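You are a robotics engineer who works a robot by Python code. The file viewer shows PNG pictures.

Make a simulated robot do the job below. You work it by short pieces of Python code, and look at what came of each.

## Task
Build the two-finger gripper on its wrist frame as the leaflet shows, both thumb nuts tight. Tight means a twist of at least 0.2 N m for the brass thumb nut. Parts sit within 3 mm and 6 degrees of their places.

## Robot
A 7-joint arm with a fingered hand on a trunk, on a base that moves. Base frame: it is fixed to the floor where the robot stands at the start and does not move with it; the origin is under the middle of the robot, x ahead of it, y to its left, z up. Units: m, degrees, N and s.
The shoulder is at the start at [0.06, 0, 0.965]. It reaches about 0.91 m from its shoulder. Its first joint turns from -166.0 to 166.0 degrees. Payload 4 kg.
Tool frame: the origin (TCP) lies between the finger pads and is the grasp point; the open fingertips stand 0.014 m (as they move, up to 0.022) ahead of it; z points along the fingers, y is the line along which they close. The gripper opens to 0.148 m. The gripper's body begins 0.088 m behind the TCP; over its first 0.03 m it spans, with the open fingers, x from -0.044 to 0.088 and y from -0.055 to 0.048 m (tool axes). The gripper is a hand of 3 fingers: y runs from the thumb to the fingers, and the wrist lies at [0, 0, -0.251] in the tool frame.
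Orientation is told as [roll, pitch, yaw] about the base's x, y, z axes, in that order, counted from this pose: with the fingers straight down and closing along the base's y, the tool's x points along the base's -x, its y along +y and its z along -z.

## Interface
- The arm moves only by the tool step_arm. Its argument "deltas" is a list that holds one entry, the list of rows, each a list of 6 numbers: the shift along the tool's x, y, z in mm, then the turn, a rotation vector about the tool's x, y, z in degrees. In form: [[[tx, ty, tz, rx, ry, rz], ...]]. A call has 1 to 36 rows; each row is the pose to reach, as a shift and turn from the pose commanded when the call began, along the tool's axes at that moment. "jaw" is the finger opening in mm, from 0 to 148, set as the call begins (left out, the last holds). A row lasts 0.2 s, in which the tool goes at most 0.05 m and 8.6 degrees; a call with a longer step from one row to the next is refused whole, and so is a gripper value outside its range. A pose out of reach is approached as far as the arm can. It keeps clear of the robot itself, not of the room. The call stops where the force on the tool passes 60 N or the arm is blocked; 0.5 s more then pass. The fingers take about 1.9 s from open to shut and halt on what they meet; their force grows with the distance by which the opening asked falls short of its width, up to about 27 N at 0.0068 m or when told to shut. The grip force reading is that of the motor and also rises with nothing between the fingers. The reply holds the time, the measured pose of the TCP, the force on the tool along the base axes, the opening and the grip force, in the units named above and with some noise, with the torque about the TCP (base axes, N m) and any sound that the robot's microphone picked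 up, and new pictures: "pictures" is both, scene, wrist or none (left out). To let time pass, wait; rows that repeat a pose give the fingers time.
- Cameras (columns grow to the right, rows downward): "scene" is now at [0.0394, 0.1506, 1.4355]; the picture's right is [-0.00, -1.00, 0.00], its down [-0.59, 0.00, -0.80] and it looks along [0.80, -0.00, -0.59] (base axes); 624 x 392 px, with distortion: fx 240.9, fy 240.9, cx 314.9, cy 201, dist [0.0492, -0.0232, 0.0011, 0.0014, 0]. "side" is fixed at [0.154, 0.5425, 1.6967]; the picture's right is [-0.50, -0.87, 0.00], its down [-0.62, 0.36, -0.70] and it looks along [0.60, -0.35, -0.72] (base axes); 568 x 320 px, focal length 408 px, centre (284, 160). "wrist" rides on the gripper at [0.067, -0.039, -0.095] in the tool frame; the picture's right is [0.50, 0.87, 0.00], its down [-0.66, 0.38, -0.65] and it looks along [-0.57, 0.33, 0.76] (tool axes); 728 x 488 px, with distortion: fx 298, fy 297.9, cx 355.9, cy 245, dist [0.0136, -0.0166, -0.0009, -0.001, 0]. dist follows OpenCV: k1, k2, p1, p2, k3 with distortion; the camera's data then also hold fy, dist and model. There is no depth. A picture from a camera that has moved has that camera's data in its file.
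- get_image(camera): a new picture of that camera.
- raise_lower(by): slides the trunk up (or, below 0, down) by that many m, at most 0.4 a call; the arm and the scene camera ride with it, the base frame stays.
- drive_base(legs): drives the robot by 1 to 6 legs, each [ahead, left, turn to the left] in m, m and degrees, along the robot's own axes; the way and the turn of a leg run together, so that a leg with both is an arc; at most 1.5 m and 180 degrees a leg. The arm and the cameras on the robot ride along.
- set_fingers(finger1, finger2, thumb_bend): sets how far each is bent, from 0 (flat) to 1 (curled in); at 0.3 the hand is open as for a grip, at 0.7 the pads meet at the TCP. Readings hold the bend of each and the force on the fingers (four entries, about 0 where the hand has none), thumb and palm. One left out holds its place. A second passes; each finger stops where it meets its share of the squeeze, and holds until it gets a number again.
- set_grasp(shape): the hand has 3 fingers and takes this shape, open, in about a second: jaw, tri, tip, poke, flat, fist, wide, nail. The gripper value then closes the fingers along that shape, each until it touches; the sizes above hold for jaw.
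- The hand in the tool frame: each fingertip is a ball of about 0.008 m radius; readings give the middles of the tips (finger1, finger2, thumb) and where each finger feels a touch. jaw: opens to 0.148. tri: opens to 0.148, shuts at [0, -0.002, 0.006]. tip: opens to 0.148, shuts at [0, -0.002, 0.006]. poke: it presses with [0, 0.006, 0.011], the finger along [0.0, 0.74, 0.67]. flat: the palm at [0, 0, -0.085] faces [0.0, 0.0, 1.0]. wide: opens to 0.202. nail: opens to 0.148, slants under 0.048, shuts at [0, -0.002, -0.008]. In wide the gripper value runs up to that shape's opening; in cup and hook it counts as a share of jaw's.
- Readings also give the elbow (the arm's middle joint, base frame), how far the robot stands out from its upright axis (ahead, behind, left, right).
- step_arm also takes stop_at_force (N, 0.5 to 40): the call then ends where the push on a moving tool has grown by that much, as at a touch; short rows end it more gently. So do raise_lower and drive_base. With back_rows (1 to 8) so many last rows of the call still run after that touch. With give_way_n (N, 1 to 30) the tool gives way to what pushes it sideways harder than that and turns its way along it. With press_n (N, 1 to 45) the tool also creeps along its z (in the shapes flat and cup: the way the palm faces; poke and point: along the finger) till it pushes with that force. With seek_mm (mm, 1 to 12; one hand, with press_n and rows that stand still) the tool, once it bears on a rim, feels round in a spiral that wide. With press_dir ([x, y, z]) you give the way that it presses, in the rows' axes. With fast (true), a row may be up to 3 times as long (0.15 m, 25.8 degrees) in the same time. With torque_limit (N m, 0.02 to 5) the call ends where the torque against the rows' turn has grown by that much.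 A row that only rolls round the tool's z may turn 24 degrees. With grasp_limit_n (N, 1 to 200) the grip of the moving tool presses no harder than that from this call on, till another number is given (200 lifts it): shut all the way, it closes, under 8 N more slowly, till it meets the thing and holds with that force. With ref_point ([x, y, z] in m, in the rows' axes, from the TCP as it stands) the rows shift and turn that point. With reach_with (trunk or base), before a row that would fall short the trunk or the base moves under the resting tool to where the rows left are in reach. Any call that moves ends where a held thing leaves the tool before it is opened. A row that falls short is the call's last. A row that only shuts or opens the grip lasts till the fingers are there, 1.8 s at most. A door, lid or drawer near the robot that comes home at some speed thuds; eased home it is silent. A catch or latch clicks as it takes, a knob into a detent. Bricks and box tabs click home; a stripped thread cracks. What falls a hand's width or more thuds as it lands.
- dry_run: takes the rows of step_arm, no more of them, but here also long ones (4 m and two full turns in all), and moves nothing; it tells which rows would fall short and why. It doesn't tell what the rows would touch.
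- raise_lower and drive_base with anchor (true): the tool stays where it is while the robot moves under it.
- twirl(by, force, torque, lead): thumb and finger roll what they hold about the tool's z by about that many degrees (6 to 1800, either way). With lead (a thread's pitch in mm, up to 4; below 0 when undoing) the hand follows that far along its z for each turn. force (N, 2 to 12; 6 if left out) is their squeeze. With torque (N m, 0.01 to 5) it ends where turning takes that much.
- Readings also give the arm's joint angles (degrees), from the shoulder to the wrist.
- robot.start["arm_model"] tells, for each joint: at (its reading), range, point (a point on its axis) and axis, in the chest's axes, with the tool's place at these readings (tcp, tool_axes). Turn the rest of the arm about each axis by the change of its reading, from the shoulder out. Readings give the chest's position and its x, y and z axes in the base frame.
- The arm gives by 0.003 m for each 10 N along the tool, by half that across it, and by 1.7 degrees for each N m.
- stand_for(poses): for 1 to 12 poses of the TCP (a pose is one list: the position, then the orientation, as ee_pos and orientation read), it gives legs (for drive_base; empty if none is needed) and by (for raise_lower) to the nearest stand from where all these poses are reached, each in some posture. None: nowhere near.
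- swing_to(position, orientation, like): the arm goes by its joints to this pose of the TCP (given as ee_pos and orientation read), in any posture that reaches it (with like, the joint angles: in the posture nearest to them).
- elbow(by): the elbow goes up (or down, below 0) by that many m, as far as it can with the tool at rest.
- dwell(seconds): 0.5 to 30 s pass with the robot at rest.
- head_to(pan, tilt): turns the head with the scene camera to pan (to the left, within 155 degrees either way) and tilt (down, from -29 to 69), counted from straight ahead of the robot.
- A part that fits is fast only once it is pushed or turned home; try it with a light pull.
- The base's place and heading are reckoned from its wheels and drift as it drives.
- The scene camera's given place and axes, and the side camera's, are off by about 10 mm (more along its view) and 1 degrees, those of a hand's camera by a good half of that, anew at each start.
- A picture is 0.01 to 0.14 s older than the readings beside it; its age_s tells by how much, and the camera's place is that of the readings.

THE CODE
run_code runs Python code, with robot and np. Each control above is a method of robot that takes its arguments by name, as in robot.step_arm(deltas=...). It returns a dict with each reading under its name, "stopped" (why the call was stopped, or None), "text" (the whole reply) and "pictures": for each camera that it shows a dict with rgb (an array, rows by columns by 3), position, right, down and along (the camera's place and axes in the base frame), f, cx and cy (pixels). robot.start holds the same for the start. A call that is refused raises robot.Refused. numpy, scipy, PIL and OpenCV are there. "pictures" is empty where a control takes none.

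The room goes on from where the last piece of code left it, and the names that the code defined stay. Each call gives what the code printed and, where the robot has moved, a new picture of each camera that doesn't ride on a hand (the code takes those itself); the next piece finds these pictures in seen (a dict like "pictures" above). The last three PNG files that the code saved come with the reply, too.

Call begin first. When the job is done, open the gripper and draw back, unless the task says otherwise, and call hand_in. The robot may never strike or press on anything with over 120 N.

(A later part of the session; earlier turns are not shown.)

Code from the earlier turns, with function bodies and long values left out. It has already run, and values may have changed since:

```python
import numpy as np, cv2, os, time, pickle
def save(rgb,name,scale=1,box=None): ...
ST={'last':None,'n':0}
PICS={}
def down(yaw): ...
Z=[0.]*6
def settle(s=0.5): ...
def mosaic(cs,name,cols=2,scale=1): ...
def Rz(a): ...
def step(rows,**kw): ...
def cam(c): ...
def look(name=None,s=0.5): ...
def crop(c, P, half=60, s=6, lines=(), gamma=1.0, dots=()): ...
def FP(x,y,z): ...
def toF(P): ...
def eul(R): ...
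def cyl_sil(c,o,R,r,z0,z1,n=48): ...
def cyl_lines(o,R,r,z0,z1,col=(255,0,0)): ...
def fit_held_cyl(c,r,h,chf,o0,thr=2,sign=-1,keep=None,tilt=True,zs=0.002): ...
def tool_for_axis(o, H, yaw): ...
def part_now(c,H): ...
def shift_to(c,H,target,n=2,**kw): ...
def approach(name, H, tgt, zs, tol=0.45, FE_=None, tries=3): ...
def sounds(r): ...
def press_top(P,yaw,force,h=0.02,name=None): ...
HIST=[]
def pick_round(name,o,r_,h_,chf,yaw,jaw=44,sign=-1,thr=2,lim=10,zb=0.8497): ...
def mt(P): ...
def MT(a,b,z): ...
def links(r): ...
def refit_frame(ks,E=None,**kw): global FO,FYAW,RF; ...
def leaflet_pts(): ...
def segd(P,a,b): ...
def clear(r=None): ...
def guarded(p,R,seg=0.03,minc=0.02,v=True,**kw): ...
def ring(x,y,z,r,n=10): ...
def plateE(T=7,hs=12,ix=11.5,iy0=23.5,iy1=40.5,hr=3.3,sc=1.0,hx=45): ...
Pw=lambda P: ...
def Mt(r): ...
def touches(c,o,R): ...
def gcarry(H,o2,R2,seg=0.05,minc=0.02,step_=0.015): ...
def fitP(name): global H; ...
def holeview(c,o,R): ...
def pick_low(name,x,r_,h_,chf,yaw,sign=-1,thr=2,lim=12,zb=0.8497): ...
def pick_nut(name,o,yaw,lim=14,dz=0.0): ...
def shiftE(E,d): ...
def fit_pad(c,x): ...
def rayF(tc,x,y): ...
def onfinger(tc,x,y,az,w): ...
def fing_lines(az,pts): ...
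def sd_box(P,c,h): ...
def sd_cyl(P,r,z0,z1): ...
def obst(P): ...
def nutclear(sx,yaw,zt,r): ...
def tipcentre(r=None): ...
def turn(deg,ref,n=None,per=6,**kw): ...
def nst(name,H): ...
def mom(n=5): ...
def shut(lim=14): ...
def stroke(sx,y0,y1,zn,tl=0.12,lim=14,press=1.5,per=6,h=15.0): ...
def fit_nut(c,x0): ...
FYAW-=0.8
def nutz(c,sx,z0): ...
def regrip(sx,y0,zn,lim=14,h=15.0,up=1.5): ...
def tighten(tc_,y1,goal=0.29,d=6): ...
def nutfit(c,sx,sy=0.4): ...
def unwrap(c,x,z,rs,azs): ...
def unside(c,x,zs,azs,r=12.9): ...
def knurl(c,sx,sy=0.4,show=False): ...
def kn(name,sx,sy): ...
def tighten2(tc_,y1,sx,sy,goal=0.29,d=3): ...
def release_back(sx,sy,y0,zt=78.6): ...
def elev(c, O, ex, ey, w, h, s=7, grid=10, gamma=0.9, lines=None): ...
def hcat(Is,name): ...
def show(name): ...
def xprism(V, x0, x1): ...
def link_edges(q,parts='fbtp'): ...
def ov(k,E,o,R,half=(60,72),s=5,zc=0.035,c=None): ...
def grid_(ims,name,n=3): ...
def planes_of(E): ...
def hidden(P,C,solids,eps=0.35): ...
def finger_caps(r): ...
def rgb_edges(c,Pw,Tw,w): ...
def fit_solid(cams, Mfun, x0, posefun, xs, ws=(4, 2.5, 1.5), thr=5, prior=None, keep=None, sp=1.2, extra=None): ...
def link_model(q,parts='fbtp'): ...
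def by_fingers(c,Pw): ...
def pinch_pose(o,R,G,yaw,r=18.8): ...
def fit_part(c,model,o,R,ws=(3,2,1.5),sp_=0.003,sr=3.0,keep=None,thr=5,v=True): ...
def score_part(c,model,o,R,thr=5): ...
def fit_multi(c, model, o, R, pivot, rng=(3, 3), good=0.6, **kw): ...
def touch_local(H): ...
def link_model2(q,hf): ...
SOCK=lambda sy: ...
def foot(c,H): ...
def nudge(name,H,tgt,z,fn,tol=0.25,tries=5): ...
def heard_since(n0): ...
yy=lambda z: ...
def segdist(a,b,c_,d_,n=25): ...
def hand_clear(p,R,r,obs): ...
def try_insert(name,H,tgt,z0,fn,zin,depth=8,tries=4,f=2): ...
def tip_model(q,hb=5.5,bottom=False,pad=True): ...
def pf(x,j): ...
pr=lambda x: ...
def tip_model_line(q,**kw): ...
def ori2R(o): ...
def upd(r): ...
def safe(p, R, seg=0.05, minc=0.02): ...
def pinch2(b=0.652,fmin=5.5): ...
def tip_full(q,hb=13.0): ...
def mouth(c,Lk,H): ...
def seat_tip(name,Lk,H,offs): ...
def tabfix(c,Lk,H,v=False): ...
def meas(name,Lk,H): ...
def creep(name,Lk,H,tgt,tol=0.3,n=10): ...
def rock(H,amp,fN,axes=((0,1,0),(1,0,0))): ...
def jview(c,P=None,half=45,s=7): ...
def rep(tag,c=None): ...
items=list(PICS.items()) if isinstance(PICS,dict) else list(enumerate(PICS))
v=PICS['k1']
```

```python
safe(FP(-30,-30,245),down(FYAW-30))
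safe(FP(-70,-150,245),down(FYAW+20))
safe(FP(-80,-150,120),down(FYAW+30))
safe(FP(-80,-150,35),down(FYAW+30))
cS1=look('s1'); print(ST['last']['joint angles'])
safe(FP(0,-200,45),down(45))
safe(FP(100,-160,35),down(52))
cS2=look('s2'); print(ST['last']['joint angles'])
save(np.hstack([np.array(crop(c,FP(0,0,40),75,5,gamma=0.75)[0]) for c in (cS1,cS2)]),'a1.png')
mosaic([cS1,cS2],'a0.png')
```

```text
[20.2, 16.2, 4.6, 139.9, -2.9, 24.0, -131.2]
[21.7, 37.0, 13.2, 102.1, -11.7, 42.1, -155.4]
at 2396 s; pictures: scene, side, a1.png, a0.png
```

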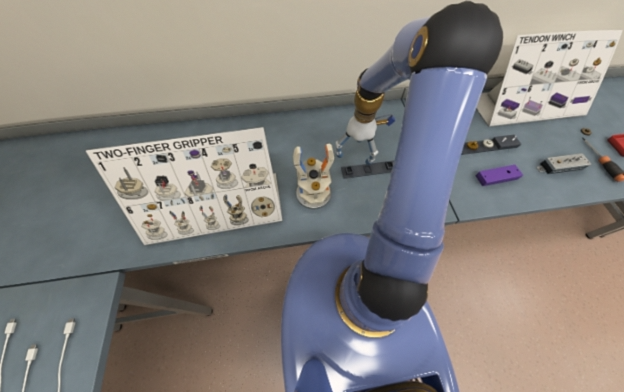

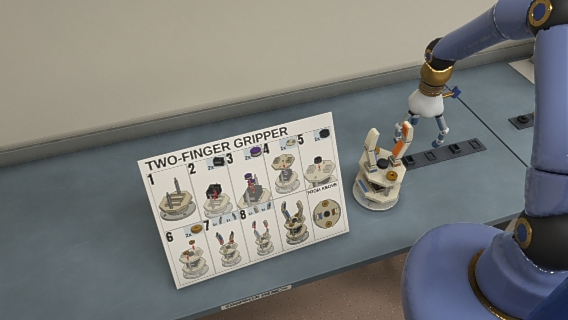

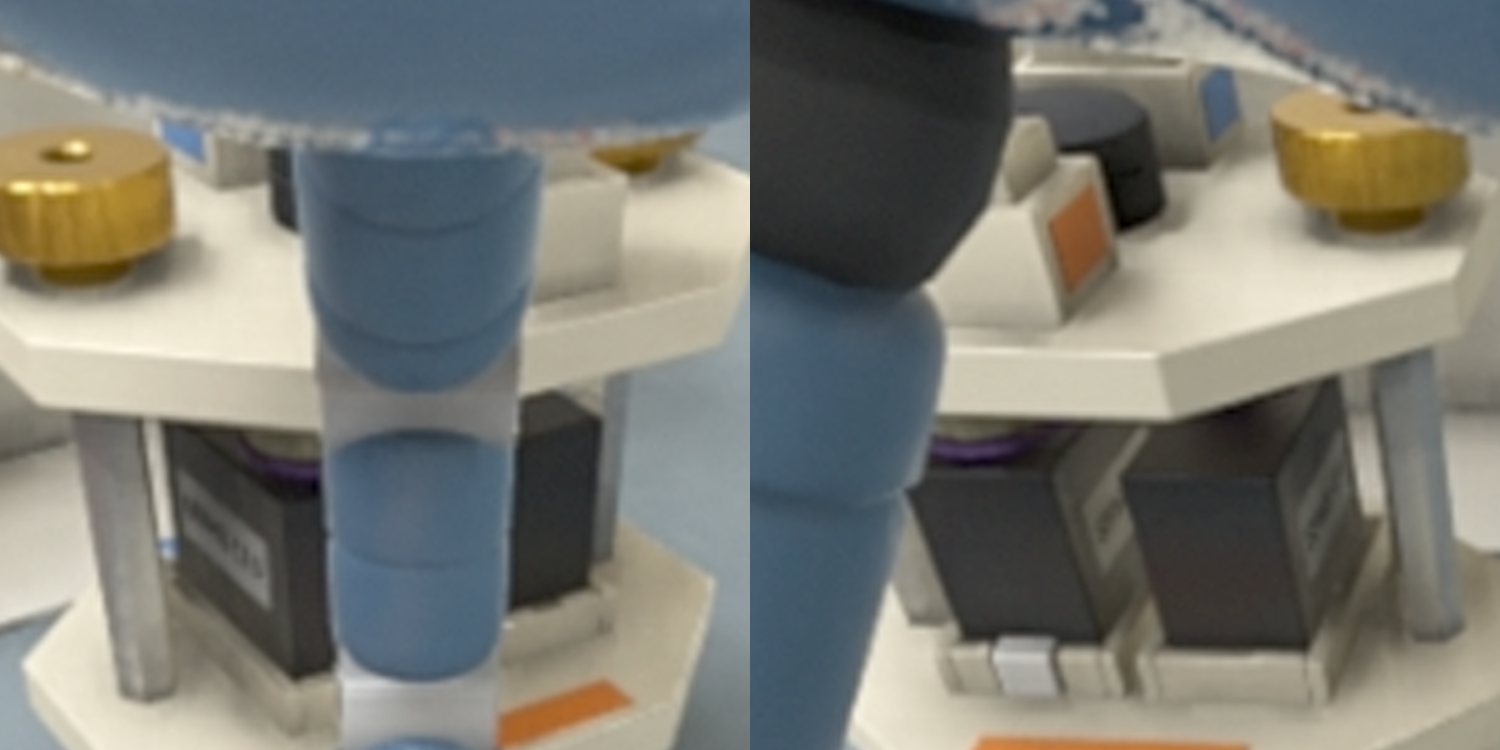

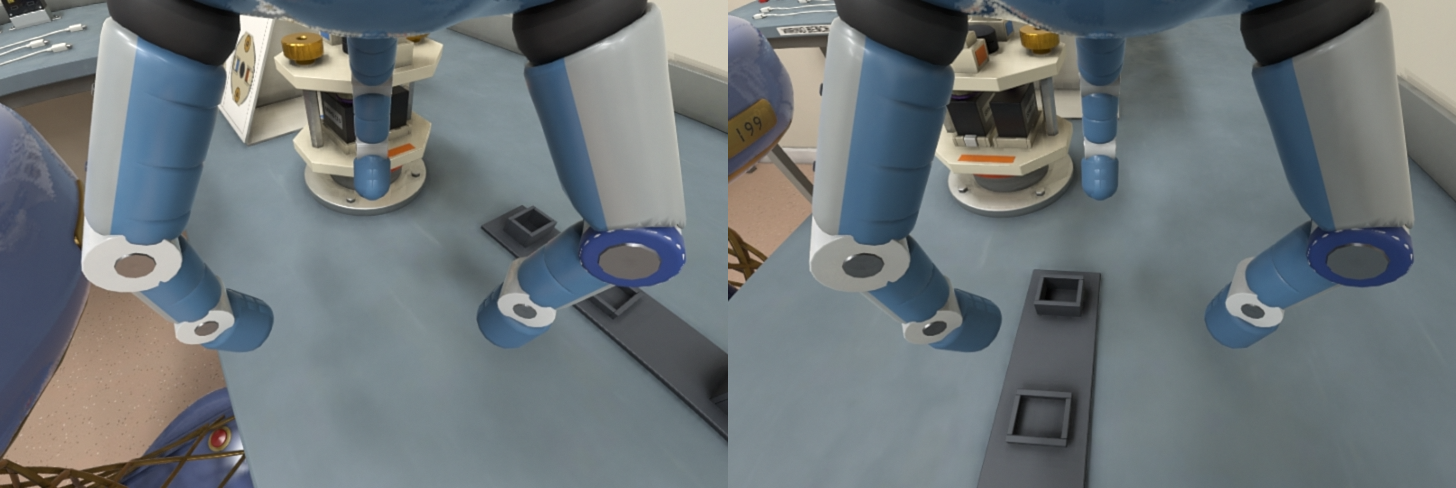

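```python
safe(FP(80,-200,120),down(45))
safe(FP(20,-220,280),down(10))
r=step([Z]*3,jaw=148); settle(1.5)
safe(FP(-90,-230,300),down(-10))
settle(2.0)
L=ST['last']; print(L['ee_pos'],L['grip_width'],L['mean force'],L['stops so far'],clear())
cF=look('fin')
sc=robot.get_image(camera='scene')['pictures']['scene']; sd_=robot.get_image(camera='side')['pictures']['side']
from PIL import Image
Image.fromarray(sd_['rgb'][90:240,310:510]).resize((1000,750),Image.BICUBIC).save('a1.png')
Image.fromarray(robot.start['pictures']['side']['rgb']).resize((1136,640),Image.BICUBIC).save('a2.png')
Image.fromarray(sd_['rgb']).resize((1136,640),Image.BICUBIC).save('a3.png')
```

```text
[0.4723, -0.2027, 1.1957] 0.1471 [0.0, 0.01, -0.16] 1, the hardest at 60 N (np.float64(0.3173487293256928), 'f1')
at 2410 s; pictures: scene, side, a1.png, a2.png, a3.png
```

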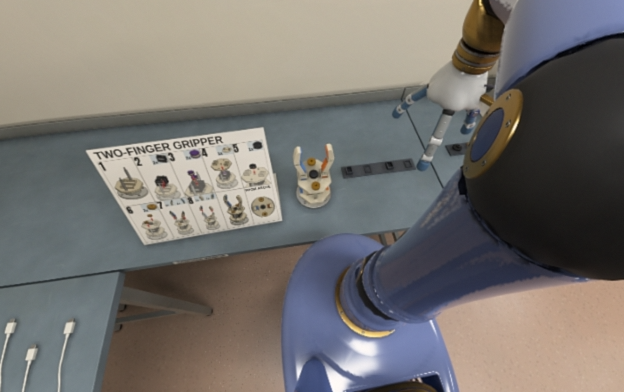

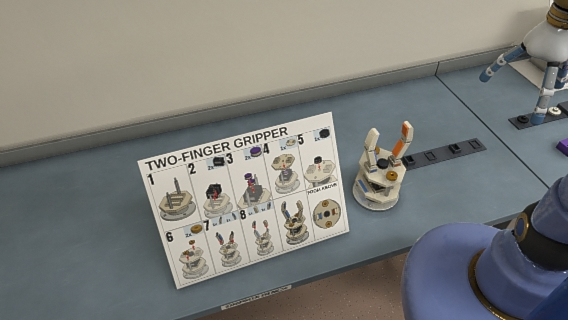

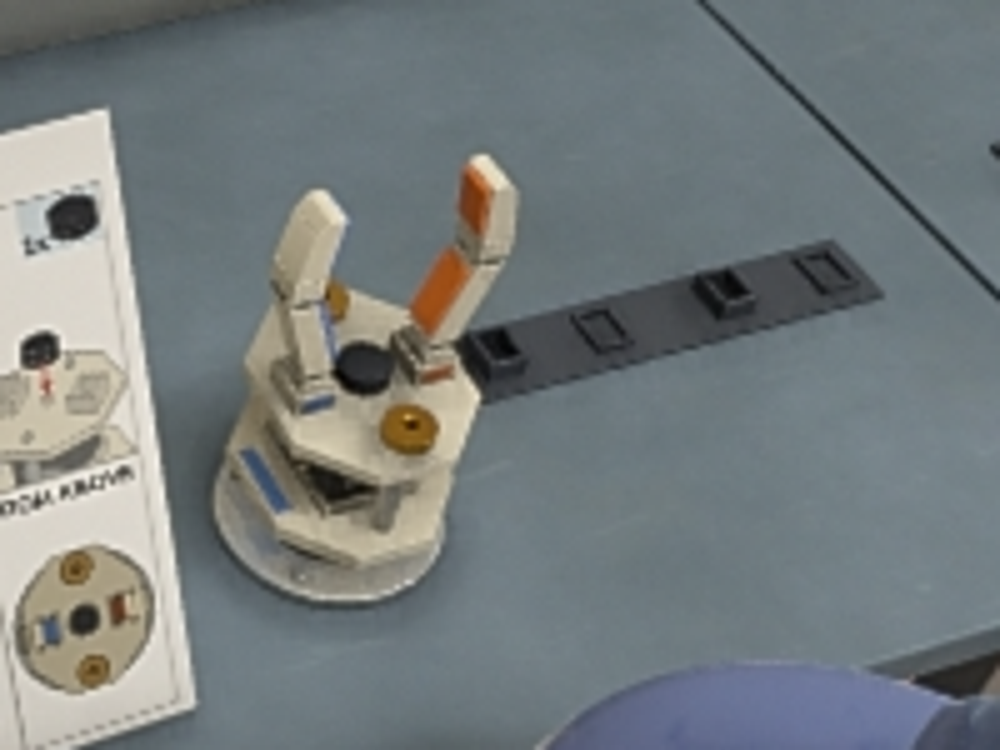

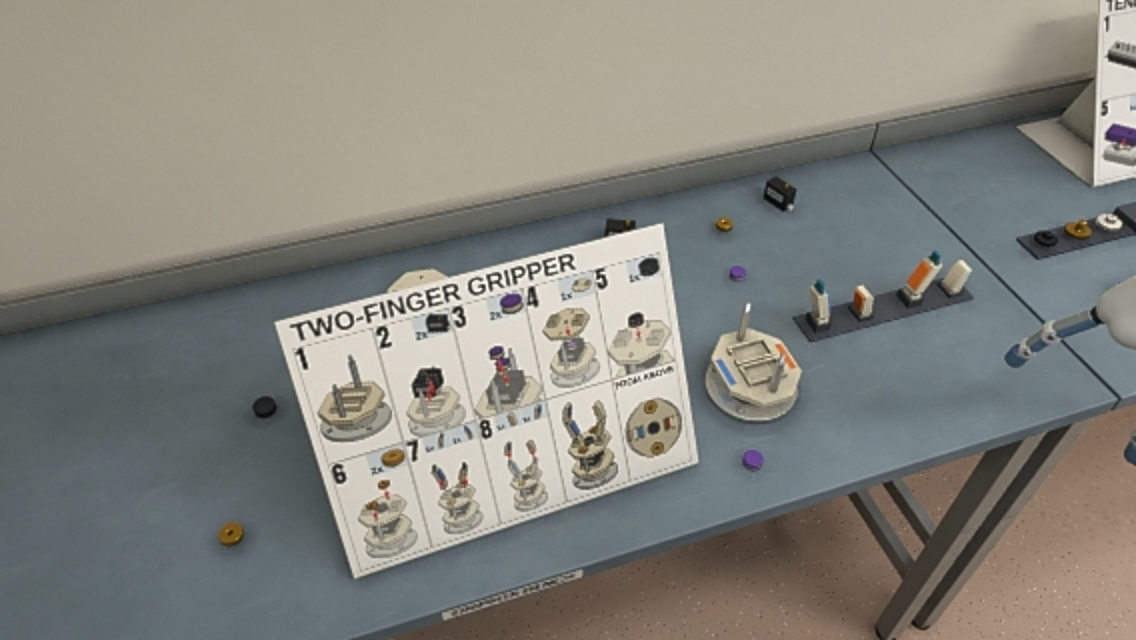

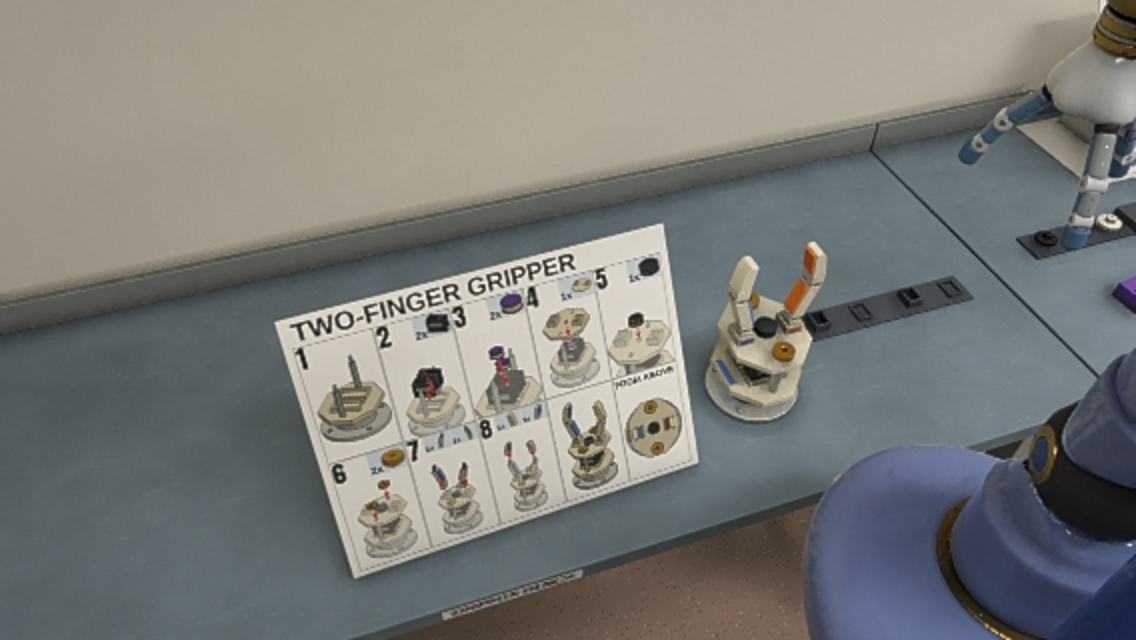

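Request:
hand_in()

```text
Handed in.
```

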